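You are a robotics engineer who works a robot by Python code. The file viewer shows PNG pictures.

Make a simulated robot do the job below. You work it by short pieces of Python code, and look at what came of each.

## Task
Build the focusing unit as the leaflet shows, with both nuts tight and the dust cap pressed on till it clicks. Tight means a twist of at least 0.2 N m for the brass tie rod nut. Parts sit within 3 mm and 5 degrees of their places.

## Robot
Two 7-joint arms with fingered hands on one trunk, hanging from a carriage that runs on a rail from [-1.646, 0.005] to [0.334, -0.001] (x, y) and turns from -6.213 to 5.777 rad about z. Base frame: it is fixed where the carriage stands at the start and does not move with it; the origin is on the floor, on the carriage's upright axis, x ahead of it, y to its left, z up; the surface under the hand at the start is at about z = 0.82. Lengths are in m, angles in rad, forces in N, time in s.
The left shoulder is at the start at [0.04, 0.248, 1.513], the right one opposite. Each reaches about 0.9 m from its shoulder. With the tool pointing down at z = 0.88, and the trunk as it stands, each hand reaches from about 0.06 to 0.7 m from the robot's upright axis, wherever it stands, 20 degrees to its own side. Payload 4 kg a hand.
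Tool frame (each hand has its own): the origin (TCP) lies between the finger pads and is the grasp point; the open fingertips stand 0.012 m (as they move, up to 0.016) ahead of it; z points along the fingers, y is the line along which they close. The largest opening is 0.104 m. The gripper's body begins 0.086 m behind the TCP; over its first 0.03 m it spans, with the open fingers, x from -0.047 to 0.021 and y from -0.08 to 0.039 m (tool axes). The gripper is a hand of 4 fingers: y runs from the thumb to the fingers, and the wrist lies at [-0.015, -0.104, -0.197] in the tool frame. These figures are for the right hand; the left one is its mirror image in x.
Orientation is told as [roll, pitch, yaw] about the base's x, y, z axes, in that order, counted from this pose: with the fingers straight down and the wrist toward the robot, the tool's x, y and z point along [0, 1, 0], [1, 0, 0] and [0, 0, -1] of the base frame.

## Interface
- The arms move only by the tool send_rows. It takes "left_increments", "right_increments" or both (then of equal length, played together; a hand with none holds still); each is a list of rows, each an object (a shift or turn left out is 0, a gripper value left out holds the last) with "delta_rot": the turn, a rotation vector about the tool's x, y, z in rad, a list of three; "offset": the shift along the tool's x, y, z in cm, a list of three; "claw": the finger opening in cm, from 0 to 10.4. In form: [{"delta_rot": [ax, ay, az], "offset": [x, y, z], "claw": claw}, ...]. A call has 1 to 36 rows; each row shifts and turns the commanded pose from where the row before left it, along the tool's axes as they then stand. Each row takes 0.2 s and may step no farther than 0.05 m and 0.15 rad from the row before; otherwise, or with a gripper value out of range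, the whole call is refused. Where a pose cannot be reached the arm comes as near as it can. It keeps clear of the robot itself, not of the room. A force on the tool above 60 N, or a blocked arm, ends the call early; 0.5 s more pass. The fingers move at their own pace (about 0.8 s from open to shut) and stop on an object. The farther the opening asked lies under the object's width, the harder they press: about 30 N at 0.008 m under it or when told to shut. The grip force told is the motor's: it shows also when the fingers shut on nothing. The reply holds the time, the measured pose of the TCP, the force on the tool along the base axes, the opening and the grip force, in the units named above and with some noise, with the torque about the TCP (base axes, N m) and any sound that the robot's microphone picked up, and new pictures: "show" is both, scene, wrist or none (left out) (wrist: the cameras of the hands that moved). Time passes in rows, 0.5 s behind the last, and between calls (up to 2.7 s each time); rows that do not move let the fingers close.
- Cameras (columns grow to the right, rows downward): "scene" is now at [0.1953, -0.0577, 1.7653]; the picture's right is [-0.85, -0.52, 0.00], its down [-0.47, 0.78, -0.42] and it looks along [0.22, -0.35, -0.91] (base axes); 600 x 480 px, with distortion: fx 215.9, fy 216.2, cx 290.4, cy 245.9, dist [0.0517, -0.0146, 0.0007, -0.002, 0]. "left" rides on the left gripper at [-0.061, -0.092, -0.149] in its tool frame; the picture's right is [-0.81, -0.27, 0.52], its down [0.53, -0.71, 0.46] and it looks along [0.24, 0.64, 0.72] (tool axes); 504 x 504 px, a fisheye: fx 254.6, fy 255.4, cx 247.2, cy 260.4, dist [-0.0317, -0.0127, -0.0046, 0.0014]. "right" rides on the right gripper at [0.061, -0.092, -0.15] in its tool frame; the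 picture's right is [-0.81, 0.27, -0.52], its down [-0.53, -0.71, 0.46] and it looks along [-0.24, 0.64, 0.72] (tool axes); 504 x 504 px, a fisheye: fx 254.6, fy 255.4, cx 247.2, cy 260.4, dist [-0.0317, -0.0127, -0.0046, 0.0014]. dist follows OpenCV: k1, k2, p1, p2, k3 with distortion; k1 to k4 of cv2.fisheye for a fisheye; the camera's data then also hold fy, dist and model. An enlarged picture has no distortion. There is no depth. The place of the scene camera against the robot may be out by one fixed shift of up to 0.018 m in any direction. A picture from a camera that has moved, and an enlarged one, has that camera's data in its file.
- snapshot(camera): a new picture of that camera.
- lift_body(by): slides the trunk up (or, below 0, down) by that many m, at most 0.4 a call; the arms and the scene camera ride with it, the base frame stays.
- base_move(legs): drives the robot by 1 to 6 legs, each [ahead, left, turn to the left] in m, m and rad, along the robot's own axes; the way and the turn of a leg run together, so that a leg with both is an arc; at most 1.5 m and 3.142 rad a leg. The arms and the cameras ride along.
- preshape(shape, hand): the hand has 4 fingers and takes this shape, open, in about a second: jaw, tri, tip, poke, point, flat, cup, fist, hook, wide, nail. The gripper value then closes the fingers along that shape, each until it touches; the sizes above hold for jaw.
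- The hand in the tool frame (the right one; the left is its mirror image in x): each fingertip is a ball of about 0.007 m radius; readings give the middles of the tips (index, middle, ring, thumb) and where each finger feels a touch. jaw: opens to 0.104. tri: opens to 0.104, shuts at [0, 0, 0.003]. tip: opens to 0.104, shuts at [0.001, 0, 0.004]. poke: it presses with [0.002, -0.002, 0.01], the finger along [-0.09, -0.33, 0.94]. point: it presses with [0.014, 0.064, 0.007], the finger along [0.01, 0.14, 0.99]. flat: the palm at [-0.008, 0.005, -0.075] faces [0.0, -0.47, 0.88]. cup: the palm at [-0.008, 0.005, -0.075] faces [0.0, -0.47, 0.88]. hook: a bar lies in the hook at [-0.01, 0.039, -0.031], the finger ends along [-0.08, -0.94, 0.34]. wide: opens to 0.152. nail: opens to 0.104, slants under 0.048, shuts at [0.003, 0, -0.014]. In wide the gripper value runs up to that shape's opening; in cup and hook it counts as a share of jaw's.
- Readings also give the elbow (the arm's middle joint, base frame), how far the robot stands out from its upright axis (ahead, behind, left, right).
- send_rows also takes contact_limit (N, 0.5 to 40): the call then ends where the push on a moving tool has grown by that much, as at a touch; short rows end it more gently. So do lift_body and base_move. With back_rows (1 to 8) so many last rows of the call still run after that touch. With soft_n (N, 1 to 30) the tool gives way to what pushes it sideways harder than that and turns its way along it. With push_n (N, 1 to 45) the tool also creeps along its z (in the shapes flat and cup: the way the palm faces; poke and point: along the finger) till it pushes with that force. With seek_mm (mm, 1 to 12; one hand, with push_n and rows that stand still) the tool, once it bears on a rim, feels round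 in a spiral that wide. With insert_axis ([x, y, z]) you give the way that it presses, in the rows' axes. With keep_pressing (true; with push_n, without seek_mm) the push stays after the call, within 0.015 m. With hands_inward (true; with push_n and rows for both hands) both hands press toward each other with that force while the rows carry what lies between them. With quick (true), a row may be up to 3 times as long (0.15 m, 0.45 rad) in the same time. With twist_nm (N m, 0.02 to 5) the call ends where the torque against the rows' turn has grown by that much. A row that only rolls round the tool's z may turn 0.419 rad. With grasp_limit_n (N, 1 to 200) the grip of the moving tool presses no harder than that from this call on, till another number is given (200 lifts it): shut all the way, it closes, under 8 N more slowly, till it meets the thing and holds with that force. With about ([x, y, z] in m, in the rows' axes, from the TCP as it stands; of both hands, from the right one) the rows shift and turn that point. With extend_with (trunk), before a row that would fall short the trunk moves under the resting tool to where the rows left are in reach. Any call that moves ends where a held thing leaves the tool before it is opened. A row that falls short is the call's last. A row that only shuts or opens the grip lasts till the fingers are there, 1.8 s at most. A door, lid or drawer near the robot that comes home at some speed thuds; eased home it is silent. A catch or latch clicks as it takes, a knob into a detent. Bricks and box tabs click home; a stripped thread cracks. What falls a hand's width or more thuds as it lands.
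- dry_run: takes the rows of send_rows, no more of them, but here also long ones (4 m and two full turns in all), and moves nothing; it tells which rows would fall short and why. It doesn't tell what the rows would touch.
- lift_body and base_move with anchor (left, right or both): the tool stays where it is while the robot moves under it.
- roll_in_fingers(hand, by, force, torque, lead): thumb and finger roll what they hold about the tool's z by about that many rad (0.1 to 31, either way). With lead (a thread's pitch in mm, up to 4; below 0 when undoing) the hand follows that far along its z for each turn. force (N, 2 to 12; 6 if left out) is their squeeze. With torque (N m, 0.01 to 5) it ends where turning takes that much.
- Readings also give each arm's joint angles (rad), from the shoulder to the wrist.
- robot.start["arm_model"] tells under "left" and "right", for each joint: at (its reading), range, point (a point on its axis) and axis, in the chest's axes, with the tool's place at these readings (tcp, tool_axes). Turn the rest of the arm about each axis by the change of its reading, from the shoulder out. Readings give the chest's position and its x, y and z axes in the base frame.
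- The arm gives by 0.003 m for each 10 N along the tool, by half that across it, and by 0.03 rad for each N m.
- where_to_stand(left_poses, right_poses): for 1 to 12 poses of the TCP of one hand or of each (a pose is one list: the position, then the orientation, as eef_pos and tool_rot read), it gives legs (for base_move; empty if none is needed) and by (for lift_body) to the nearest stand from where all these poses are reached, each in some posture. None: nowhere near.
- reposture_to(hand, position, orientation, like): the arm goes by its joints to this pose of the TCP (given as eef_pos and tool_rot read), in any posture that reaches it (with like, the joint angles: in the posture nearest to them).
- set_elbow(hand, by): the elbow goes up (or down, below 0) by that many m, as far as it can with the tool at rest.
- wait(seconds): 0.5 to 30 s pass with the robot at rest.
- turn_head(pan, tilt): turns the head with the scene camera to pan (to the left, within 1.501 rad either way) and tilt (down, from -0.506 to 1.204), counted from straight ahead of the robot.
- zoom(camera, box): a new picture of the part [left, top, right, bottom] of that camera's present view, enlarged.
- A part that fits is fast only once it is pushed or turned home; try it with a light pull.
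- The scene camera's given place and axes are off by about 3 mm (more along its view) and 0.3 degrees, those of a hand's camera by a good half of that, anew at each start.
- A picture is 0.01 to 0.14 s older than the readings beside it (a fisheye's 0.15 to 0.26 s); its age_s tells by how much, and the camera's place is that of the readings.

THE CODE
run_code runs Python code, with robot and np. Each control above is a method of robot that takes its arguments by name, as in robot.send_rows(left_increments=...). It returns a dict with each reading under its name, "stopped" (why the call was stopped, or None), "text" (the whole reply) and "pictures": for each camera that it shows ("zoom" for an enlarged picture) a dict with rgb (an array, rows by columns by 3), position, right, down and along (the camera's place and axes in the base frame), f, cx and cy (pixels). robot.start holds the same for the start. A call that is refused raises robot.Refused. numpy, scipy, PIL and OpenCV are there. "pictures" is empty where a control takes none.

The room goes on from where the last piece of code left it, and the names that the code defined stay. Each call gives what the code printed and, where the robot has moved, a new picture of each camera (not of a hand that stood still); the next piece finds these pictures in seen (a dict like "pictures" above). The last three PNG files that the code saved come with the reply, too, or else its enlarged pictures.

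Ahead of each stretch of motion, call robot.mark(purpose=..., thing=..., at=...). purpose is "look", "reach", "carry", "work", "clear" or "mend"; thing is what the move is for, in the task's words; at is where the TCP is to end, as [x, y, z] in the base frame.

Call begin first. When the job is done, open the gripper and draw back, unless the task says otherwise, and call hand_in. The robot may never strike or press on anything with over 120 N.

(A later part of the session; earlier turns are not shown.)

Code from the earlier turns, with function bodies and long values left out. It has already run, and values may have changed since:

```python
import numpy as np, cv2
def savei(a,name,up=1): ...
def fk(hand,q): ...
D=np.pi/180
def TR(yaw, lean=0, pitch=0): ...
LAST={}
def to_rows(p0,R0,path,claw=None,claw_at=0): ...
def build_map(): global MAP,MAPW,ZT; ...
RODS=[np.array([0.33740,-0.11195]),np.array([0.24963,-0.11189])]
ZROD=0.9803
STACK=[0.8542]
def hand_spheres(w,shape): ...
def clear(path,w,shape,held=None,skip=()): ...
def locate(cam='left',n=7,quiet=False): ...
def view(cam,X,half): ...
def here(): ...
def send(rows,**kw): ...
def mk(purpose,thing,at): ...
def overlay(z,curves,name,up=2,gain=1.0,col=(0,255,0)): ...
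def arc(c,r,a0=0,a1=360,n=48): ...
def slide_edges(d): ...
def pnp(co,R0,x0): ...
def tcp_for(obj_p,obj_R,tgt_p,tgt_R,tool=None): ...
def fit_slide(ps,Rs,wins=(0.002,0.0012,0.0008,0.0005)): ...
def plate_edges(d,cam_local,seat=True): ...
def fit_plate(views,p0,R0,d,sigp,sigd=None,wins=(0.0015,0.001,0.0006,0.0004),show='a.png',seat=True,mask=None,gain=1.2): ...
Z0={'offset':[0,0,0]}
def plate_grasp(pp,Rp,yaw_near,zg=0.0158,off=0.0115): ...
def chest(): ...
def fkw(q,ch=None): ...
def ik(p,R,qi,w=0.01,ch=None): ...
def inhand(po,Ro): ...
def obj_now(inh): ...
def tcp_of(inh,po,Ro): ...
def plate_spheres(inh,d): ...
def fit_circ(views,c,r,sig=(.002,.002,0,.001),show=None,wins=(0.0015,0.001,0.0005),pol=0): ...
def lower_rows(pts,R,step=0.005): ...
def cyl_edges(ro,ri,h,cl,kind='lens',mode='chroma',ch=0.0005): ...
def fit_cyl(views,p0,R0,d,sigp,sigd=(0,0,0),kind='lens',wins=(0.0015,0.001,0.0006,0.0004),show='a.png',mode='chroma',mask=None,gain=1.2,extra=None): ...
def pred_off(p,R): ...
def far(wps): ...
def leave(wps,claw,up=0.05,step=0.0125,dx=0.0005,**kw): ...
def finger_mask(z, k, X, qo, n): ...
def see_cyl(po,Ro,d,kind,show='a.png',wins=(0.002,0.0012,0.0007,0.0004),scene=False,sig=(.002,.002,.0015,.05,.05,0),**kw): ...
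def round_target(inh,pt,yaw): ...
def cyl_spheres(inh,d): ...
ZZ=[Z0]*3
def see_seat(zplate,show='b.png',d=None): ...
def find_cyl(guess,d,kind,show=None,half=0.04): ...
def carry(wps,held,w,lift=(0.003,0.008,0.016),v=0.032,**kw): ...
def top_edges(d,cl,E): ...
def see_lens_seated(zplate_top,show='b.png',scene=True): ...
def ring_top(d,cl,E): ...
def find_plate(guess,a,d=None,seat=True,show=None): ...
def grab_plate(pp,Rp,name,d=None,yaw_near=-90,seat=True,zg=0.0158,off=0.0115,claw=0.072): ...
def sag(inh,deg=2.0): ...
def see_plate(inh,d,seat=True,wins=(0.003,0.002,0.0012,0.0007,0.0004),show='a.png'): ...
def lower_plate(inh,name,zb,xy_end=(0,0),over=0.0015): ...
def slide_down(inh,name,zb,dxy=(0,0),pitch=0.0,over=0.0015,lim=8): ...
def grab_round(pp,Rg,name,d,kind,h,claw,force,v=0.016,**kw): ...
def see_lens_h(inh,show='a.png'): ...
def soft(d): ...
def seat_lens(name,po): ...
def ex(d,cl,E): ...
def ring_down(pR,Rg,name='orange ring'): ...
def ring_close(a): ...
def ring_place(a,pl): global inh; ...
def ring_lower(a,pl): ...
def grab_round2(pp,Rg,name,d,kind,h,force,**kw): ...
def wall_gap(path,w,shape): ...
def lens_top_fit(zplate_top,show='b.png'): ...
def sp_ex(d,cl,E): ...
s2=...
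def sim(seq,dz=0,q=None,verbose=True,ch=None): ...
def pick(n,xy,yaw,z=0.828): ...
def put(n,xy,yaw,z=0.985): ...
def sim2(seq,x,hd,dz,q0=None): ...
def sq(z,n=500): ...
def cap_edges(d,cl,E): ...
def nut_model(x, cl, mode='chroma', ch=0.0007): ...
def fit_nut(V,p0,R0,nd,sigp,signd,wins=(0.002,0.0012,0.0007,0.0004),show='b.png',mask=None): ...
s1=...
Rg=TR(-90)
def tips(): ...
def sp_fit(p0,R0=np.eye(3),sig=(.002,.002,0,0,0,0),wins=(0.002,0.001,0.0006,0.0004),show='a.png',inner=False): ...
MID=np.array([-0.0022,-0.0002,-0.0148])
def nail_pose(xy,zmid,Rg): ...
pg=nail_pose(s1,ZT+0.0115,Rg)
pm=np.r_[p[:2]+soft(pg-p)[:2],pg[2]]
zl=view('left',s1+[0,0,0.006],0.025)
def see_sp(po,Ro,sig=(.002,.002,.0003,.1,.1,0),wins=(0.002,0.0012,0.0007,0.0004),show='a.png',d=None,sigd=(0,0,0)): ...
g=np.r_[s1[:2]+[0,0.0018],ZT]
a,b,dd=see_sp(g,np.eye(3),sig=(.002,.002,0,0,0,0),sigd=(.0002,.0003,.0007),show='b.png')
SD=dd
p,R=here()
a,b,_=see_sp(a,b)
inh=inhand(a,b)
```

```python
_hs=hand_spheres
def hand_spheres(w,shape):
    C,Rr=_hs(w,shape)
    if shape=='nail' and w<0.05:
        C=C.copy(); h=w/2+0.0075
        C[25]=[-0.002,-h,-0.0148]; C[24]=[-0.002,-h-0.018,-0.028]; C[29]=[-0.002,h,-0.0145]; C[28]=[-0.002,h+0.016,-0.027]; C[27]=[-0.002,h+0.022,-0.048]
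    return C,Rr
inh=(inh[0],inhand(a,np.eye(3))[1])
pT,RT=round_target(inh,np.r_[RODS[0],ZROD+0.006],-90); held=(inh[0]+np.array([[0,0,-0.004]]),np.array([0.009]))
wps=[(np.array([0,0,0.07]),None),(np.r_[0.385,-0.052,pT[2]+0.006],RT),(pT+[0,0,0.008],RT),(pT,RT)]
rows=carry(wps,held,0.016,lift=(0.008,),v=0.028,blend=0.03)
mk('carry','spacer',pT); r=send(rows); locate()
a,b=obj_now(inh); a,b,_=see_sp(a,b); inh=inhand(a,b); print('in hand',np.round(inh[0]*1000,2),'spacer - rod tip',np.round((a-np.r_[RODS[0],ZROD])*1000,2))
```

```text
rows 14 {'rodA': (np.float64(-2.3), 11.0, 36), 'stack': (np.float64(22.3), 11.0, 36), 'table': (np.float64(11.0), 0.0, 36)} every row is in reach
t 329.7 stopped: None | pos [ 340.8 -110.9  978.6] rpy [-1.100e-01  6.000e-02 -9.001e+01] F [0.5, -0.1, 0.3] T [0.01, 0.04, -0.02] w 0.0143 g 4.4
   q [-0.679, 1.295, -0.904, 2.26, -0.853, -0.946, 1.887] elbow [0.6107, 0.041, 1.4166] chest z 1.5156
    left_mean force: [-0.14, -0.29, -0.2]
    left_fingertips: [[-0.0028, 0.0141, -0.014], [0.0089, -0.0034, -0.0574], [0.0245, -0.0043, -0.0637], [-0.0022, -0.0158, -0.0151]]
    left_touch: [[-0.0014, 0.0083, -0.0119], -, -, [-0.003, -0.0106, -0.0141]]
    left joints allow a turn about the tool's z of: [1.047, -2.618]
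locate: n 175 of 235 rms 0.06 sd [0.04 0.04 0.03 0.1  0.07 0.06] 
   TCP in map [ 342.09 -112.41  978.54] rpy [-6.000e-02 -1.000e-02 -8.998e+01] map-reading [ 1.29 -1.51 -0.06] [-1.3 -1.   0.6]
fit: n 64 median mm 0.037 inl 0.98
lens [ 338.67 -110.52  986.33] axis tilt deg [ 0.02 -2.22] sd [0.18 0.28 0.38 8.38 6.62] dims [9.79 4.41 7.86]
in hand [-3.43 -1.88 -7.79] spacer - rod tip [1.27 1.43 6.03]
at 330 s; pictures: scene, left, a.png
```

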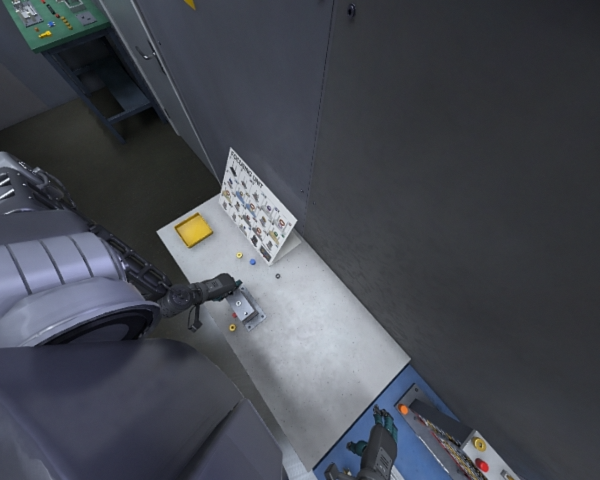

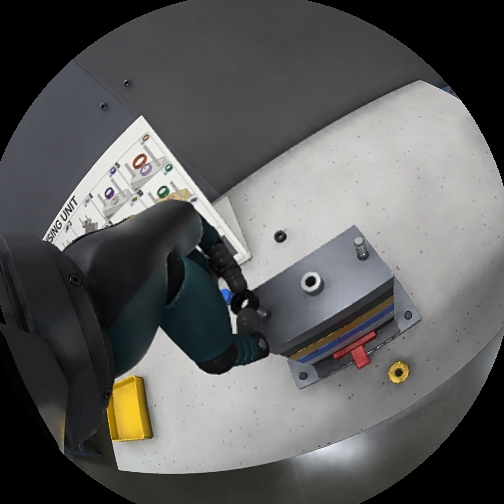

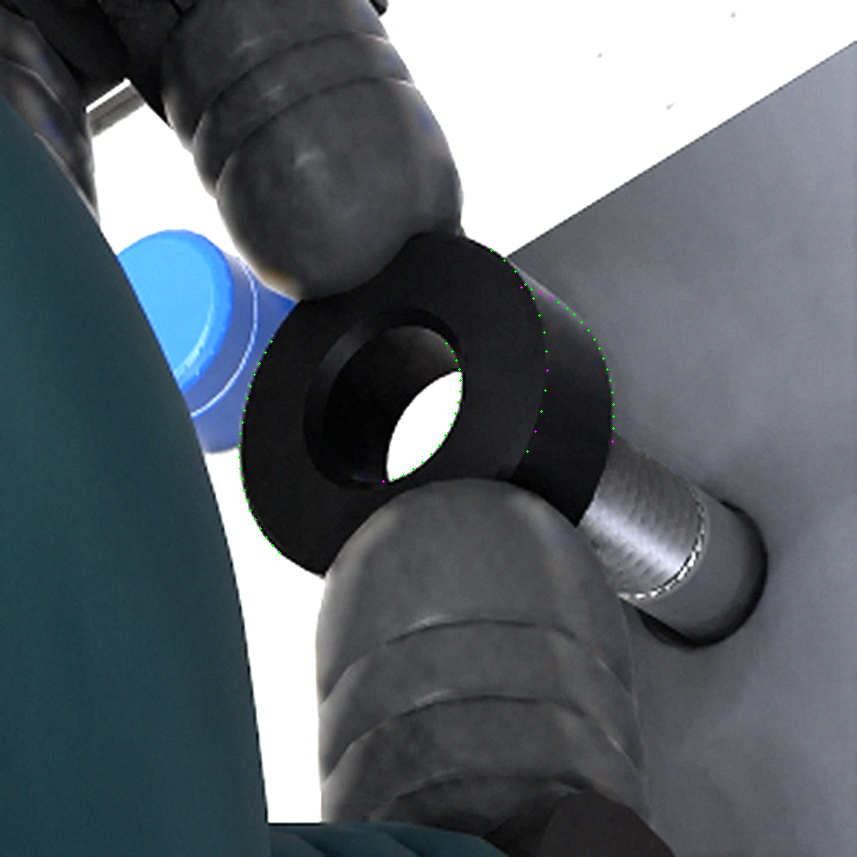

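```python
def sp_center(zin):
    global inh
    p,R=here(); cam=view('left',p,0.02)['position']; a,b=obj_now(inh)
    t=(zin-(R.T@(cam-p))[2])/((R.T@(a-cam))[2]); a=cam+(a-cam)*t; inh=inhand(a,b); return a
def sp_lower(a,k):
    p,R=here(); d=np.r_[(RODS[k]-a[:2])*0.85,0]; h=a[2]-ZROD; H=a[2]-STACK[0]
    rows=lower_rows([(p+d-[0,0,max(0.0005,h-0.002)],0.0012),(p+d-[0,0,h+0.004],0.0015),(p+d-[0,0,H+0.0015],0.003)],R)
    mk('carry','spacer',p+d-[0,0,H]); r=send(rows+ZZ,contact_limit=2); locate(); a,b=obj_now(inh)
    print('by the hand: over plate',round((a[2]-STACK[0])*1000,2),'off',np.round((a[:2]-RODS[k])*1000,2))
    savei(np.clip(np.asarray(view('left',a+[0,0,0.006],0.025)['rgb'])*1.7,0,255),'b.png',1.5)
a=sp_center(-0.0066); print(np.round(inh[0]*1000,2),np.round((a-np.r_[RODS[0],ZROD])*1000,2))
sp_lower(a,0)
```

```text
[-2.92 -1.13 -6.6 ] [1.77 0.68 4.84]
t 333.6 stopped: stopped in row 17 (left hand): the force on the tool changed by as much as was asked; the commanded pose now lies on the row's line, as far along as the tool got | pos [ 340.3 -111.5  954. ] rpy [-1.100e-01  6.000e-02 -9.001e+01] F [0.6, -0.5, 0.5] T [0.0, 0.0, -0.01] w 0.0147 g 5.4
   q [-0.654, 1.22, -0.906, 2.175, -0.867, -0.901, 1.876] elbow [0.5993, 0.052, 1.4021] chest z 1.5156
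    left_mean force: [1.03, 0.13, 3.31]
    left_fingertips: [[-0.0028, 0.0141, -0.014], [0.0089, -0.0034, -0.0574], [0.0245, -0.0043, -0.0637], [-0.0022, -0.0158, -0.0151]]
    left_touch: [[-0.0016, 0.0093, -0.0109], -, -, [-0.0029, -0.0105, -0.0155]]
    left joints allow a turn about the tool's z of: [1.047, -2.793]
    stopped in row 17 (left hand): the force on the tool changed by as much as was asked; the commanded pose now lies on the row's line, as far along as the tool got
locate: n 173 of 232 rms 0.055 sd [0.04 0.03 0.03 0.09 0.07 0.05] 
   TCP in map [ 340.83 -113.16  953.23] rpy [-1.000e-01 -3.000e-02 -8.998e+01] map-reading [ 0.53 -1.66 -0.77] [-1.5 -0.3  0.6]
by the hand: over plate 0.06 off [ 0.51 -0.08]
at 334 s; pictures: scene, left, b.png
```

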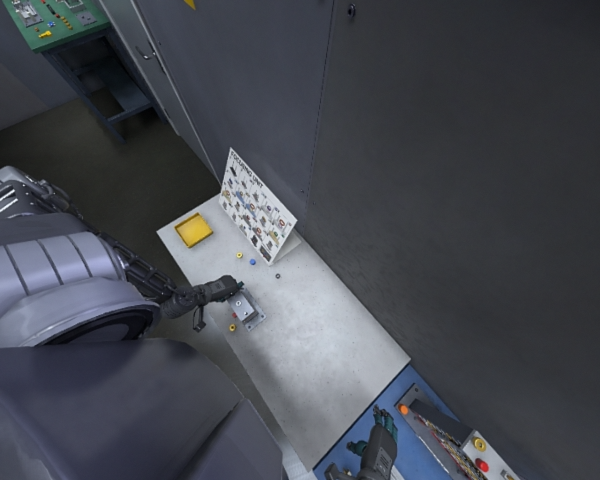

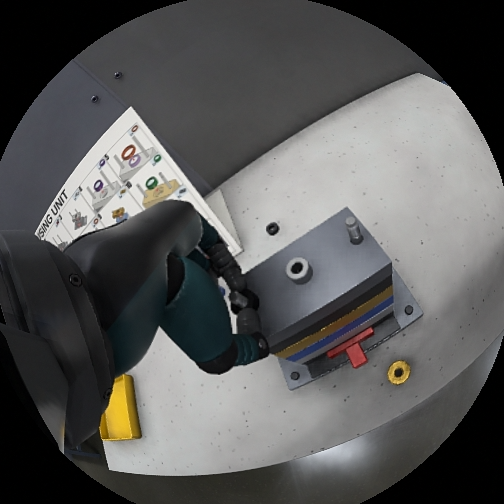

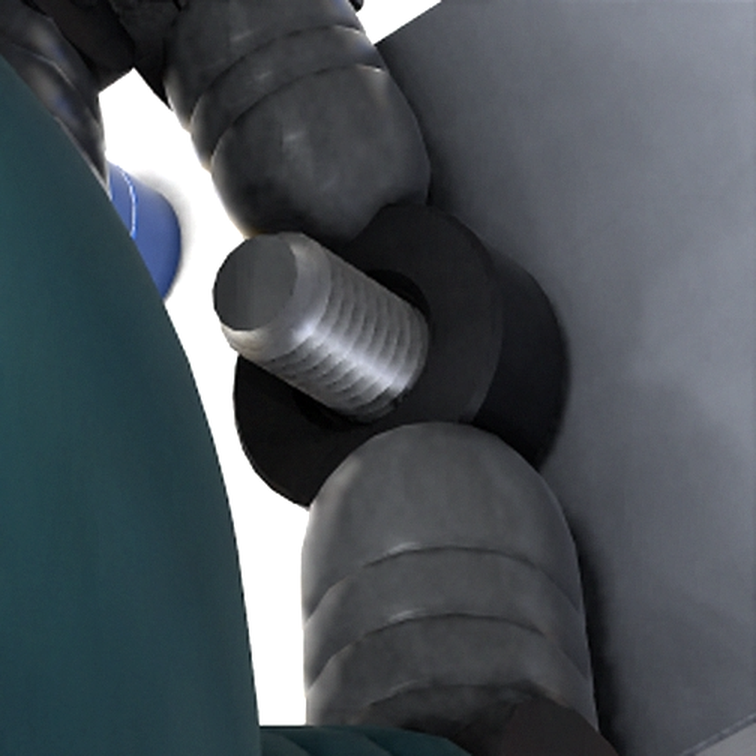

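```python
zs=view('scene',s2+[0,0,0.004],0.02); zl=view('left',s2+[0,0,0.004],0.02)
s2,_,_=fit_cyl([zl,zs],s2,np.eye(3),SD,[.003,.003,0,0,0,0],kind='lens',mode=None,wins=(0.002,0.001,0.0006,0.0004),show=None,extra=lambda d,cl,E:[e for e in E[:4]])
MID=np.array([-0.0025,-0.0002,-0.0148])
for yaw in (-100,-110,-120):
    Rg=TR(yaw); pg=nail_pose(s2,ZT+0.007,Rg)
    print(yaw,clear([(pg+[0,0,0.06],Rg),(pg,Rg)],0.031,'nail'))
    q=sim([('',[0.335,-0.2,0.99],yaw),('',pg+[0,0,0.1],yaw),('s2',pg,yaw)])
    P=fkw(q)[2]; w_,e_=P[5],P[3]; ts=np.linspace(0,1,30)[:,None]; L=w_+(e_-w_)*ts
    print('   forearm axis to rod A tip',round(np.linalg.norm(L-np.r_[RODS[0],ZROD],axis=1).min(),3),'to plate corner',round(np.linalg.norm(L-[0.347,-0.14,0.96],axis=1).min(),3))
```

```text
fit: n 92 median mm 0.096 inl 0.85
lens [ 315.59 -293.32  820.56] axis tilt deg [0. 0.] sd [0.03 0.04 0.   0.   0.  ] dims [9.79 4.41 7.86]
-100 {'rodA': (np.float64(18.3), 1.0, 0), 'stack': (np.float64(8.1), 1.0, 0), 'table': (np.float64(-0.3), 1.0, 29), 'leaflet': (np.float64(12.2), 1.0, 21)}
s2     -100 [-0.12  0.76 -0.93  1.52 -0.46 -0.44  1.32] elbow [ 0.51 -0.01  1.26] min|q6| 0.44 max q4 1.73 err 0.0
   forearm axis to rod A tip 0.087 to plate corner 0.074
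-110 {'rodA': (np.float64(29.2), 1.0, 0), 'stack': (np.float64(16.4), 1.0, 0), 'table': (np.float64(-0.3), 1.0, 29), 'leaflet': (np.float64(16.1), 1.0, 21)}
s2     -110 [-0.08  0.79 -0.97  1.5  -0.37 -0.32  1.15] elbow [ 0.52 -0.02  1.27] min|q6| 0.32 max q4 1.71 err 0.0
   forearm axis to rod A tip 0.098 to plate corner 0.082
-120 {'stack': (np.float64(19.1), 1.0, 2), 'table': (np.float64(-0.3), 1.0, 29), 'leaflet': (np.float64(17.2), 1.0, 35)}
s2     -120 [ 0.    0.83 -1.06  1.47 -0.22 -0.21  0.94] elbow [ 0.53 -0.03  1.28] min|q6| 0.21 max q4 1.68 err 0.0
   forearm axis to rod A tip 0.113 to plate corner 0.095
at 334 s; pictures: 1824_zoom.png, 1825_zoom.png
```

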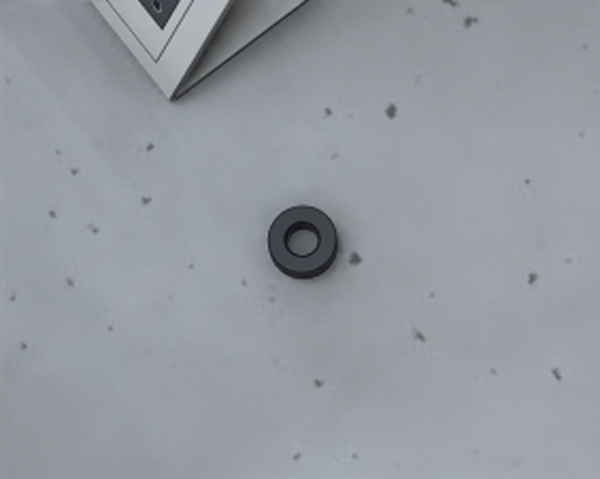

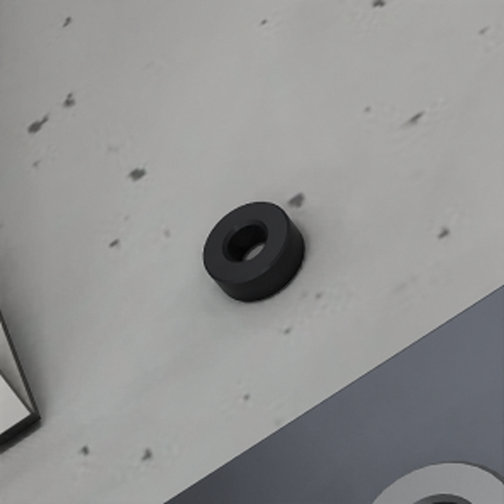

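```python
Rg=TR(-108); pg=nail_pose(s2,ZT+0.030,Rg)
rows=leave([(np.array([-0.003,-0.012,0.042]),None),(np.r_[pg[0]+0.002,-0.255,0.975],Rg),(pg+[0,0.001,0.075],Rg),(pg,Rg)],0.031,up=0.03,dx=0,blend=0.03)
mk('clear','spacer',[0.338,-0.125,0.995]); r=send(rows[:5],grasp_limit_n=5)
mk('reach','spacer',nail_pose(s2,ZT+0.008,Rg)); r=send(rows[5:]+[Z0,Z0]); locate()
p,R=here(); print('mid - spacer',np.round((p+R@MID-s2)*1000,2))
zl=view('left',s2+[0,0,0.006],0.03); overlay(zl,[arc(s2+[0,0,0.0078],SD[0],n=40),arc(s2,SD[0],n=40)],'a.png',gain=1.6)
z=view('scene',[0.33,-0.17,0.96],0.12); savei(np.clip(np.asarray(z['rgb'])*1.2,0,255),'b.png',1.5)
```

```text
rows 15 {'rodA': (np.float64(6.3), 0.0, 31), 'stack': (np.float64(1.0), 0.0, 29), 'table': (np.float64(21.6), 13.0, 29), 'leaflet': (np.float64(18.0), 13.0, 34)} every row is in reach
t 335.7 stopped: None | pos [ 339.6 -112.1  982.9] rpy [-1.100e-01  6.000e-02 -9.001e+01] F [-0.2, -0.5, 0.0] T [0.0, -0.01, 0.02] w 0.0306 g 0.0
   q [-0.688, 1.304, -0.895, 2.278, -0.848, -0.953, 1.883] elbow [0.6072, 0.0414, 1.4182] chest z 1.5156
    left_fingertips: [[-0.0019, 0.0228, -0.0137], [0.0094, -0.0044, -0.047], [0.0255, -0.0064, -0.0549], [-0.0026, -0.0236, -0.0152]]
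    left joints allow a turn about the tool's z of: [1.047, -2.618]
t 338.1 stopped: None | pos [ 316.7 -292.8  834.4] rpy [   0.     -0.17 -108.06] F [-0.3, 0.0, -0.5] T [0.01, 0.01, -0.01] w 0.0312 g 0.0
   q [-0.12, 0.831, -0.929, 1.593, -0.325, -0.38, 1.122] elbow [0.5301, -0.0089, 1.281] chest z 1.5174
    left_mean force: [0.25, 0.2, -0.01]
    left_fingertips: [[-0.0019, 0.0228, -0.0137], [0.0094, -0.0044, -0.047], [0.0255, -0.0064, -0.0549], [-0.0026, -0.0236, -0.0152]]
    left joints allow a turn about the tool's z of: [5.236, -2.793]
locate: n 79 of 97 rms 0.054 sd [0.04 0.05 0.06 0.24 0.16 0.12] 
   TCP in map [ 318.91 -293.71  835.58] rpy [-2.0000e-02 -8.0000e-02 -1.0803e+02] map-reading [ 2.21 -0.91  1.18] [ 1.6 -0.2  0.5]
mid - spacer [ 1.01  0.59 29.82]
at 338 s; pictures: scene, left, a.png, b.png
```

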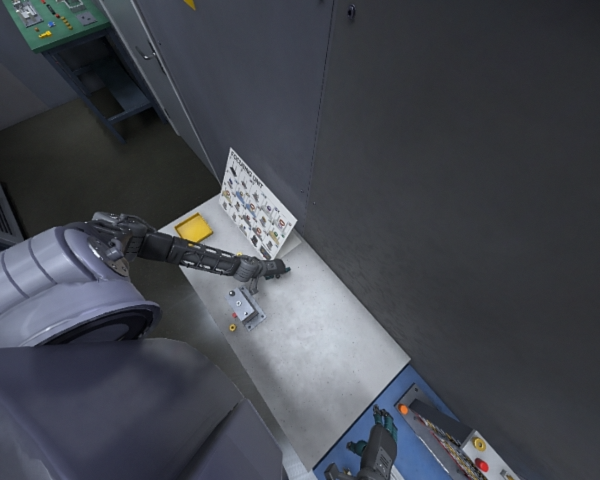

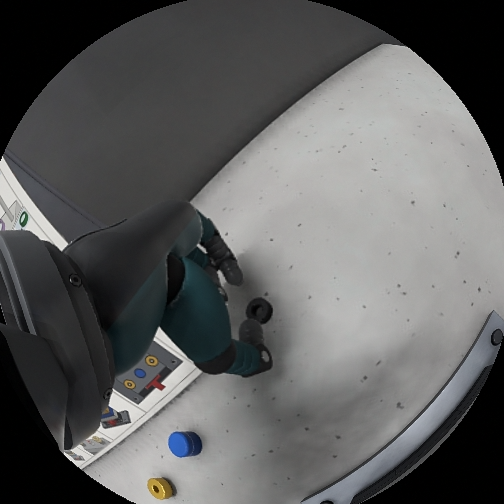

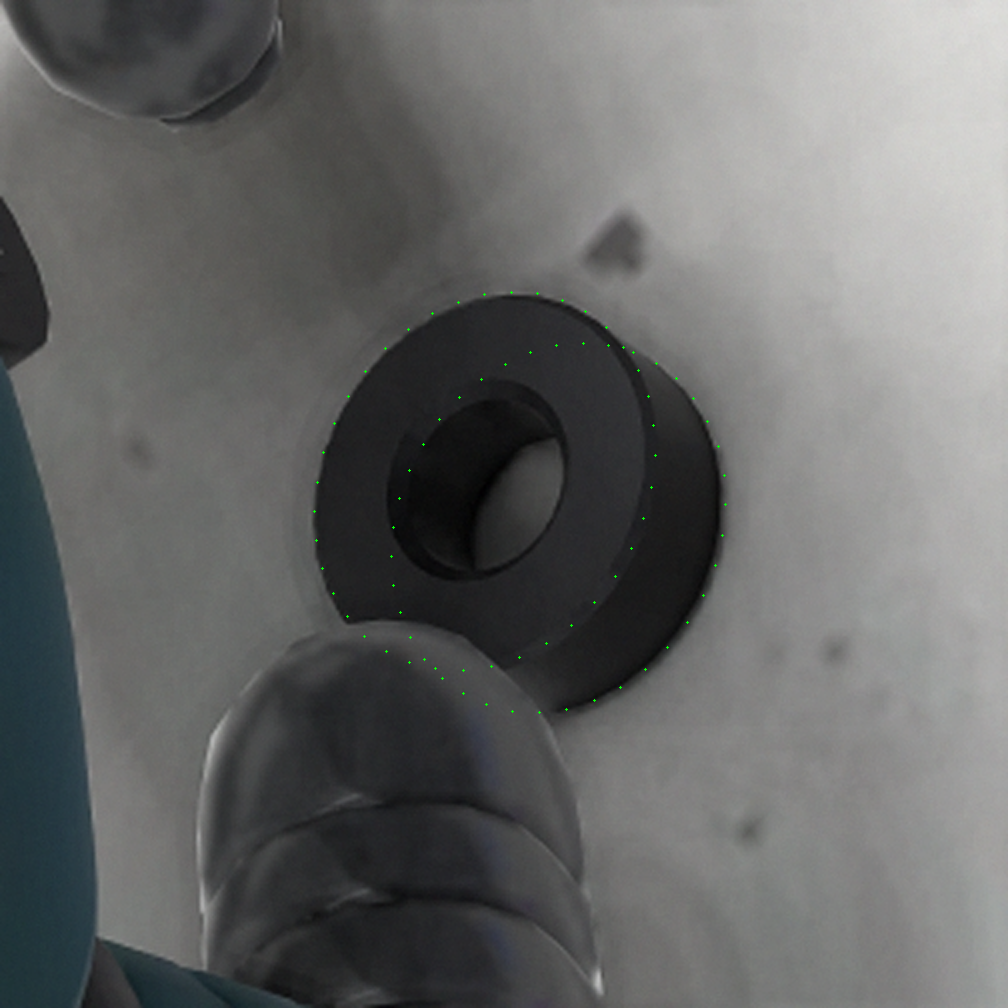

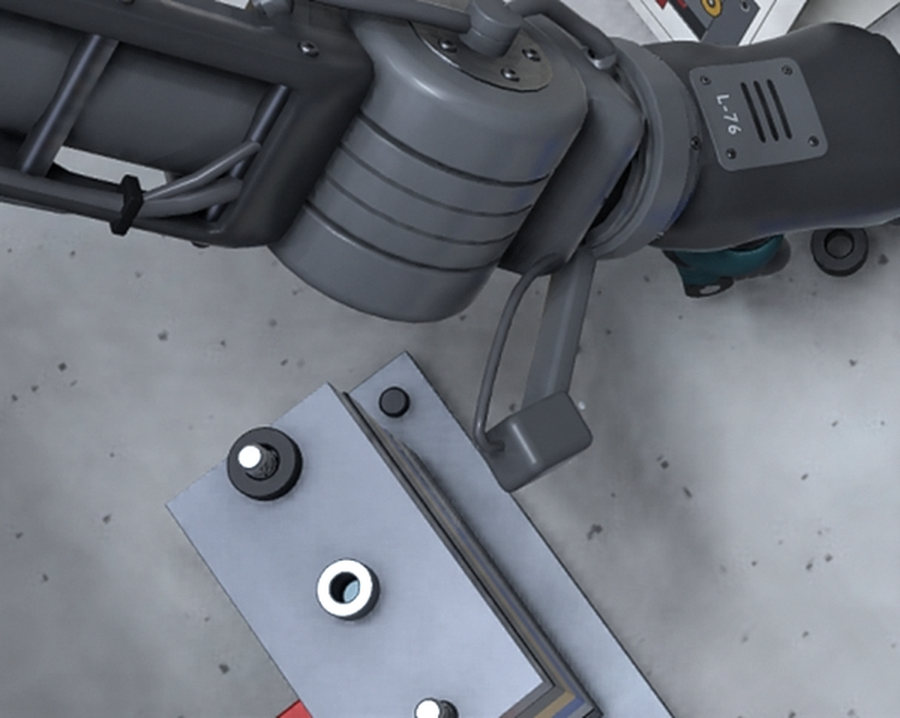

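```python
q=np.array(LAST['left_joint angles']); c_,Rc_=chest(); t_,R_,P_,A_=fk('left',q); off=here()[0]-(c_+Rc_@t_)
W=c_+Rc_@P_[5]+off; ax=Rc_@A_[5]; print(np.round(W,3),np.round(ax,2))
def drum(W,ax,r=0.042,h=0.05,n=40):
    u=np.cross(ax,[0,0,1]); u/=np.linalg.norm(u); v=np.cross(ax,u); t=np.linspace(0,2*np.pi,n)[:,None]
    return [W+s*h*ax+r*(np.cos(t)*u+np.sin(t)*v) for s in (1,-1)]
overlay(z,drum(W,ax),'b.png',up=1.5,gain=1.2)
pts=np.vstack(drum(W-[0,0,0.023],ax,n=120)); lo=np.array([0.2398,-0.1397,0.82]); hi=np.array([0.3474,-0.084,0.96])
print('drum to stack',np.linalg.norm(pts-np.clip(pts,lo,hi),axis=1).min(),'to rod A',np.linalg.norm(pts-np.r_[RODS[0],ZROD],axis=1).min())
```

```text
[ 0.366 -0.199  1.033] [-0.19  0.82 -0.54]
drum to stack 0.035412029169727896 to rod A 0.045322272884616835
at 338 s; pictures: b.png
```

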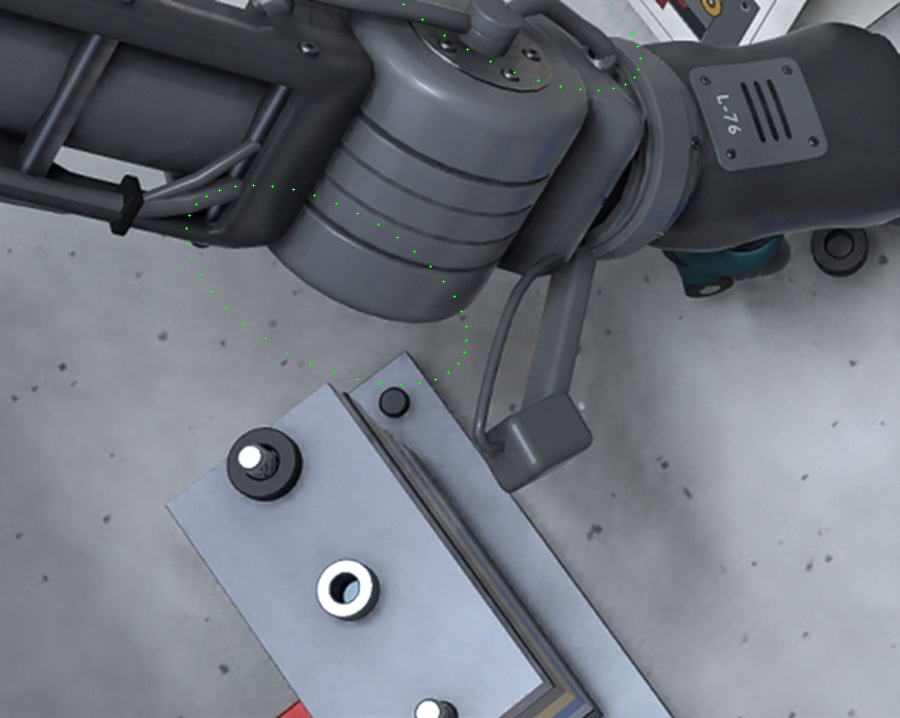

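```python
def nail_down(xy,Rg,zmid=0.011):
    pg=nail_pose(xy,ZT+zmid,Rg); p,R=here(); pm=np.r_[p[:2]+soft(pg-p)[:2],pg[2]]
    r=send(lower_rows([(pm+[0,0,0.007],0.007),(pm,0.004)],Rg)+[Z0,Z0]); locate()
    p,R=here(); e=p+R@MID-np.r_[xy[:2],ZT]; print('mid - part',np.round(e*1000,2)); return e
Rg=TR(-108,0,-0.8)
e=nail_down(s2,Rg)
p,R=here(); rows=[{'offset':list(R.T@np.r_[-e[:2]*0.6,0]*100)}]+[Z0]*5+[{'claw':0.0},Z0,Z0]
r=send(rows,push_n=3,grasp_limit_n=5); locate()
p,R=here(); g=p+R@tips()[2]; g[2]=ZT
a,b,_=see_sp(g,np.eye(3),sig=(.002,.002,0,0,0,0),show='b.png'); inh=inhand(a,b); print('in hand',np.round(inh[0]*1000,2)); zin=inh[0][2]
```

```text
t 339.4 stopped: None | pos [ 316.7 -295.2  814.7] rpy [  -0.11   -0.57 -108.06] F [-0.2, -0.2, -0.4] T [-0.02, -0.02, 0.0] w 0.0312 g 0.1
   q [-0.127, 0.77, -0.902, 1.504, -0.374, -0.328, 1.129] elbow [0.5153, -0.0065, 1.2643] chest z 1.5174
    left_mean force: [-0.4, -0.51, -0.13]
    left_fingertips: [[-0.0019, 0.0228, -0.0137], [0.0094, -0.0044, -0.047], [0.0255, -0.0064, -0.0549], [-0.0026, -0.0236, -0.0152]]
    left joints allow a turn about the tool's z of: [5.236, -2.618]
locate: n 42 of 51 rms 0.07 sd [0.06 0.05 0.07 0.34 0.27 0.19] 
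   TCP in map [ 317.63 -295.31  816.97] rpy [  -0.2    -0.52 -108.04] map-reading [ 0.93 -0.11  2.27] [1.4 1.2 0.3]
mid - part [-0.19 -0.92 11.22]
t 341.7 stopped: None | pos [ 315.5 -295.5  813.1] rpy [  -0.11   -0.57 -108.  ] F [0.4, -0.1, 0.9] T [-0.01, 0.03, -0.01] w 0.0159 g 5.0
   q [-0.129, 0.763, -0.899, 1.494, -0.379, -0.321, 1.129] elbow [0.5105, -0.0058, 1.265] chest z 1.5174
    left_mean force: [-0.04, 0.07, 2.63]
    left_fingertips: [[-0.0028, 0.0146, -0.0145], [0.0094, -0.0044, -0.047], [0.025, -0.0069, -0.0554], [-0.0029, -0.0173, -0.0145]]
    left_touch: [[-0.0034, 0.0091, -0.0103], -, -, [-0.0033, -0.0122, -0.014]]
    left joints allow a turn about the tool's z of: [5.236, -2.443]
locate: n 60 of 74 rms 0.051 sd [0.06 0.05 0.06 0.28 0.23 0.15] 
   TCP in map [ 317.69 -295.02  814.04] rpy [  -0.17   -0.57 -108.01] map-reading [2.19 0.48 0.94] [ 0.4  0.8 -0.1]
fit: n 55 median mm 0.046 inl 0.87
lens [ 315.63 -292.44  820.56] axis tilt deg [0. 0.] sd [0.03 0.07 0.   0.   0.  ] dims [9.79 4.41 7.86]
in hand [-2.78 -1.75 -6.53]
at 342 s; pictures: scene, left, b.png
```

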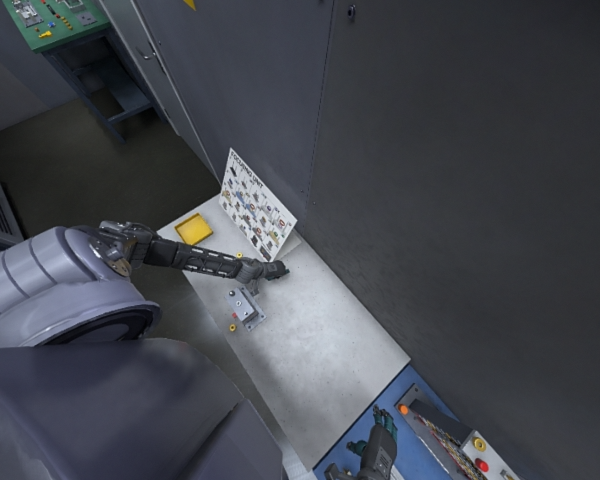

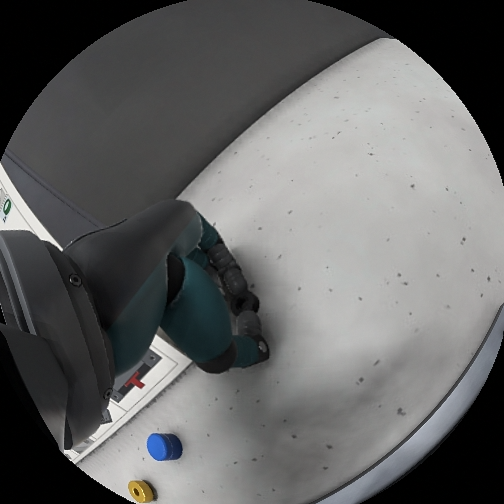

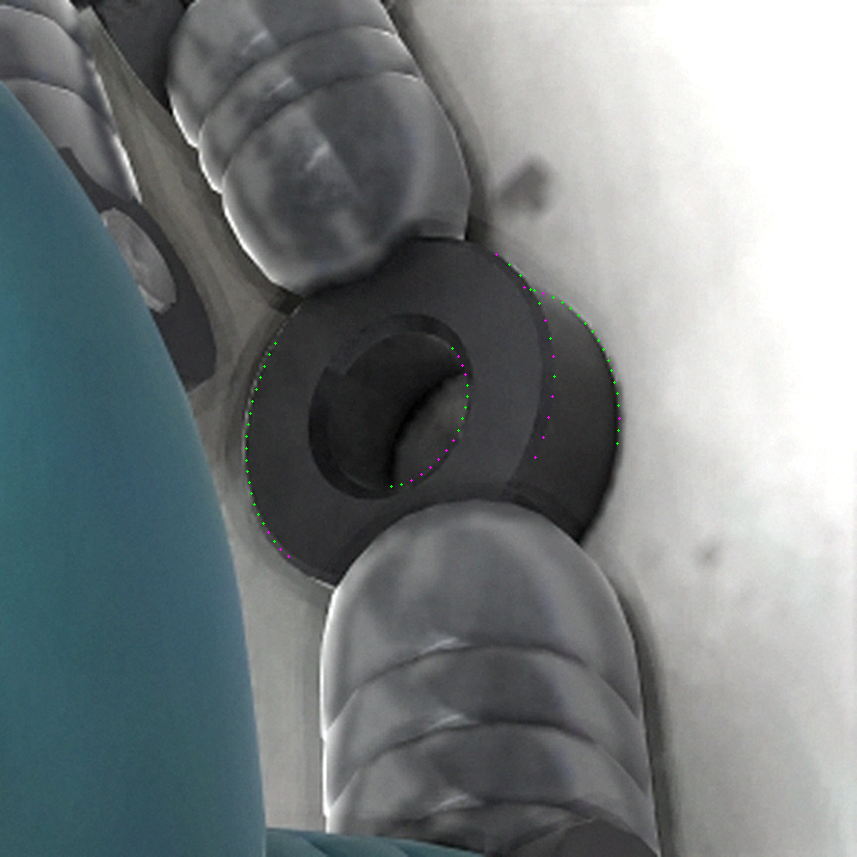

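```python
pT,RT=round_target(inh,np.r_[RODS[1],ZROD+0.006],-85); held=(inh[0]+np.array([[0,0,-0.004]]),np.array([0.009]))
wps=[(np.array([-0.002,0.002,0.095]),None),(np.r_[0.275,-0.195,pT[2]+0.008],RT),(pT+[0,0,0.008],RT),(pT,RT)]
rows=carry(wps,held,0.016,lift=(0.003,0.009,0.017),v=0.028,blend=0.04)
mk('carry','spacer',pT); r=send(rows); locate()
a,b=obj_now(inh); a,b,_=see_sp(a,b); inh=inhand(a,b); a=sp_center(zin); print('in hand',np.round(inh[0]*1000,2),'spacer - rod tip',np.round((a-np.r_[RODS[1],ZROD])*1000,2))
```

```text
rows 18 {'rodA': (np.float64(26.2), 0.0, 0), 'rodB': (np.float64(-1.8), 15.0, 36), 'stack': (np.float64(13.9), 0.0, 0), 'table': (np.float64(-5.0), 0.0, 36), 'leaflet': (np.float64(15.1), 0.0, 21)} every row is in reach
t 345.6 stopped: None | pos [ 252.2 -107.9  977.9] rpy [ -0.17  -0.8  -85.03] F [0.2, 0.2, -0.1] T [-0.02, 0.0, -0.02] w 0.0145 g 5.5
   q [-0.744, 0.92, -0.862, 2.25, -0.883, -1.051, 1.609] elbow [0.5446, 0.1144, 1.3457] chest z 1.5172
    left_mean force: [0.09, 0.13, -0.23]
    left_fingertips: [[-0.0028, 0.0146, -0.0145], [0.0085, -0.0028, -0.0571], [0.0252, -0.0051, -0.0638], [-0.0029, -0.0162, -0.0147]]
    left_touch: [[-0.0013, 0.0077, -0.0106], -, -, [-0.0025, -0.0108, -0.0136]]
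    left joints allow a turn about the tool's z of: [1.396, -2.094]
locate: n 207 of 282 rms 0.1 sd [0.04 0.04 0.03 0.09 0.07 0.05] 
   TCP in map [ 252.58 -109.82  977.2 ] rpy [ -0.2   -0.83 -85.07] map-reading [ 0.38 -1.92 -0.7 ] [-0.5  0.4 -0.7]
fit: n 61 median mm 0.035 inl 1.0
lens [ 248.84 -108.4   984.58] axis tilt deg [ 0.57 -0.87] sd [0.24 0.36 0.47 9.52 5.87] dims [9.79 4.41 7.86]
in hand [-3.27 -1.09 -6.53] spacer - rod tip [-0.38  2.97  3.43]
at 346 s; pictures: scene, left, a.png
```

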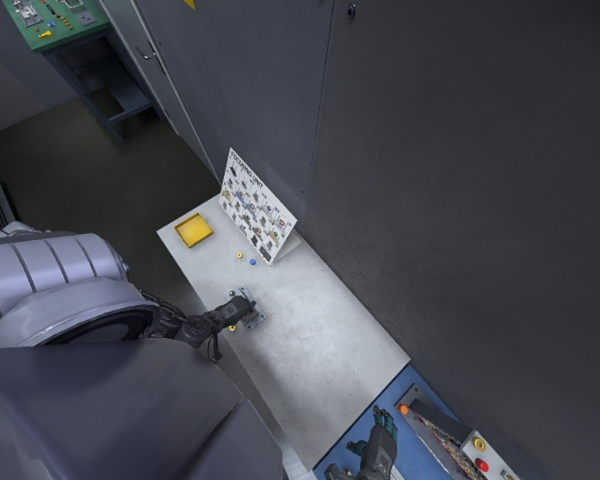

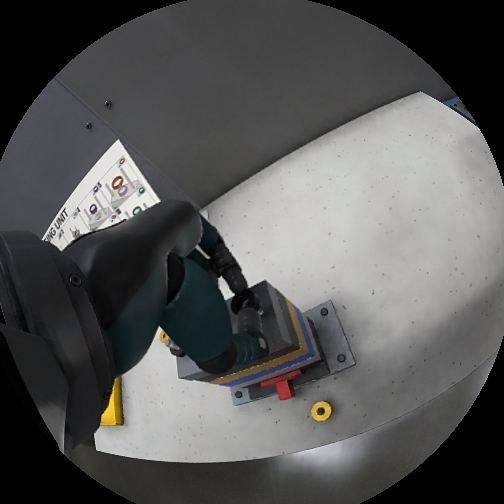

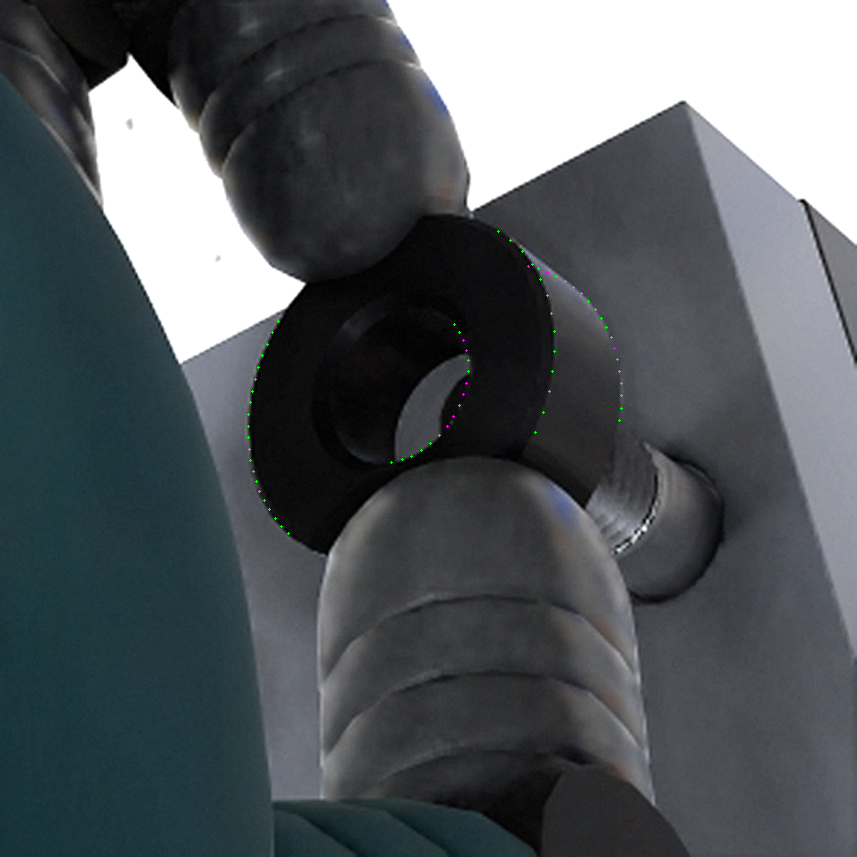

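```python
sp_lower(a,1)
```

```text
t 348.9 stopped: stopped in row 14 (left hand): the force on the tool changed by as much as was asked; the commanded pose now lies on the row's line, as far along as the tool got | pos [ 251.3 -112.7  960.4] rpy [ -0.17  -0.8  -85.03] F [-1.0, 0.5, -0.3] T [0.01, 0.03, -0.01] w 0.0146 g 4.5
   q [-0.721, 0.89, -0.859, 2.192, -0.881, -1.018, 1.616] elbow [0.5386, 0.1123, 1.3365] chest z 1.5172
    left_fingertips: [[-0.0029, 0.013, -0.0147], [0.0085, -0.0028, -0.0571], [0.0252, -0.0051, -0.0638], [-0.0015, -0.016, -0.0159]]
    left_touch: [[-0.001, 0.008, -0.011], -, -, [-0.0028, -0.0089, -0.0143]]
    left joints allow a turn about the tool's z of: [5.411, -2.094]
    stopped in row 14 (left hand): the force on the tool changed by as much as was asked; the commanded pose now lies on the row's line, as far along as the tool got
locate: n 188 of 260 rms 0.082 sd [0.04 0.03 0.03 0.09 0.07 0.05] 
   TCP in map [ 253.23 -113.41  960.25] rpy [ -0.21  -0.86 -85.07] map-reading [ 1.93 -0.71 -0.15] [-1.   0.6 -0.8]
by the hand: over plate 7.01 off [ 0.27 -0.62]
at 349 s; pictures: scene, left, b.png
```

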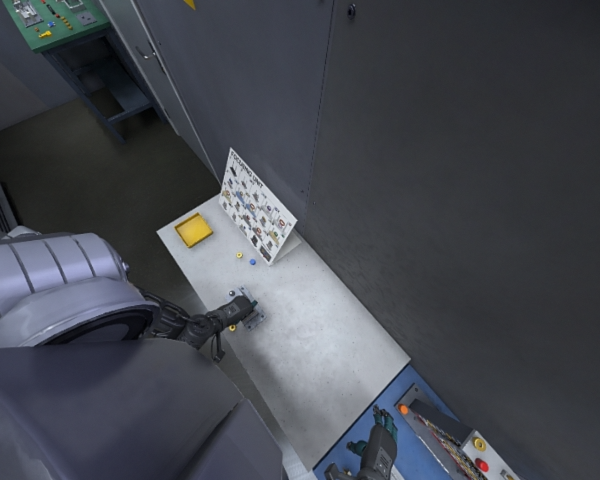

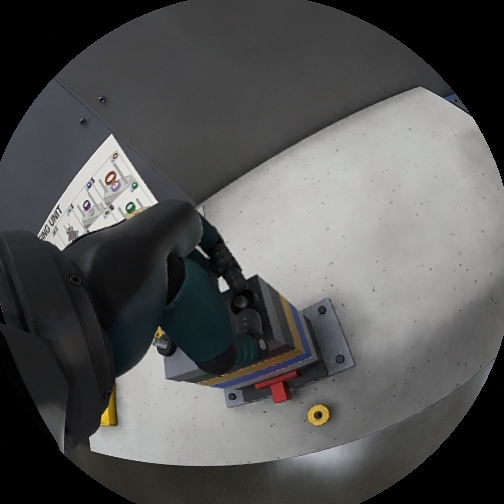

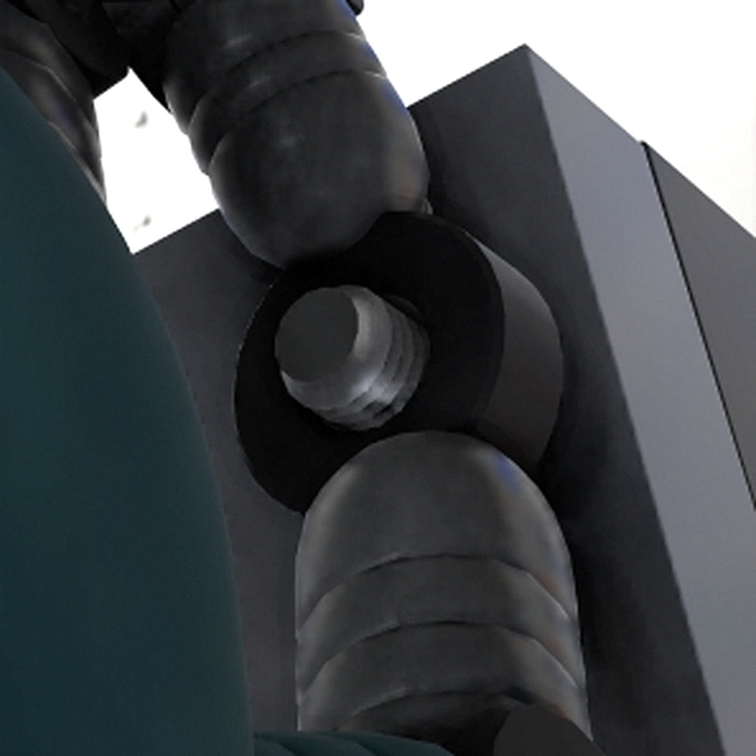

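```python
a,b=obj_now(inh); p,R=here(); d=np.r_[(RODS[1]-a[:2])*1.0,0]; H=a[2]-STACK[0]
rows=lower_rows([(p+d+[0,0,0.0003],0.0005),(p+d-[0,0,0.002],0.001),(p+d-[0,0,H+0.0015],0.002)],R)
r=send(rows+ZZ,contact_limit=2); locate(); a,b=obj_now(inh)
print('by the hand: over plate',round((a[2]-STACK[0])*1000,2),'off',np.round((a[:2]-RODS[1])*1000,2))
savei(np.clip(np.asarray(view('left',a+[0,0,0.006],0.025)['rgb'])*1.7,0,255),'b.png',1.5)
```

```text
t 351.4 stopped: stopped in row 10 (left hand): the force on the tool changed by as much as was asked; the commanded pose now lies on the row's line, as far along as the tool got | pos [ 252.  -111.7  952.9] rpy [ -0.17  -0.8  -85.03] F [0.0, 0.2, -0.2] T [0.01, 0.01, 0.0] w 0.0146 g 4.8
   q [-0.716, 0.878, -0.859, 2.168, -0.887, -1.005, 1.623] elbow [0.5354, 0.1142, 1.3307] chest z 1.5172
    left_fingertips: [[-0.0029, 0.013, -0.0147], [0.0085, -0.0028, -0.0571], [0.0252, -0.0051, -0.0638], [-0.0015, -0.016, -0.0159]]
    left_touch: [[-0.0011, 0.0086, -0.0115], -, -, [-0.0022, -0.0102, -0.0135]]
    left joints allow a turn about the tool's z of: [5.411, -2.094]
    stopped in row 10 (left hand): the force on the tool changed by as much as was asked; the commanded pose now lies on the row's line, as far along as the tool got
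locate: n 184 of 253 rms 0.086 sd [0.04 0.04 0.03 0.1  0.08 0.05] 
   TCP in map [ 253.46 -113.07  953.25] rpy [ -0.18  -0.82 -85.08] map-reading [ 1.46 -1.37  0.35] [-0.4  0.2 -0.9]
by the hand: over plate 0.01 off [ 0.5  -0.28]
at 351 s; pictures: scene, left, b.png
```

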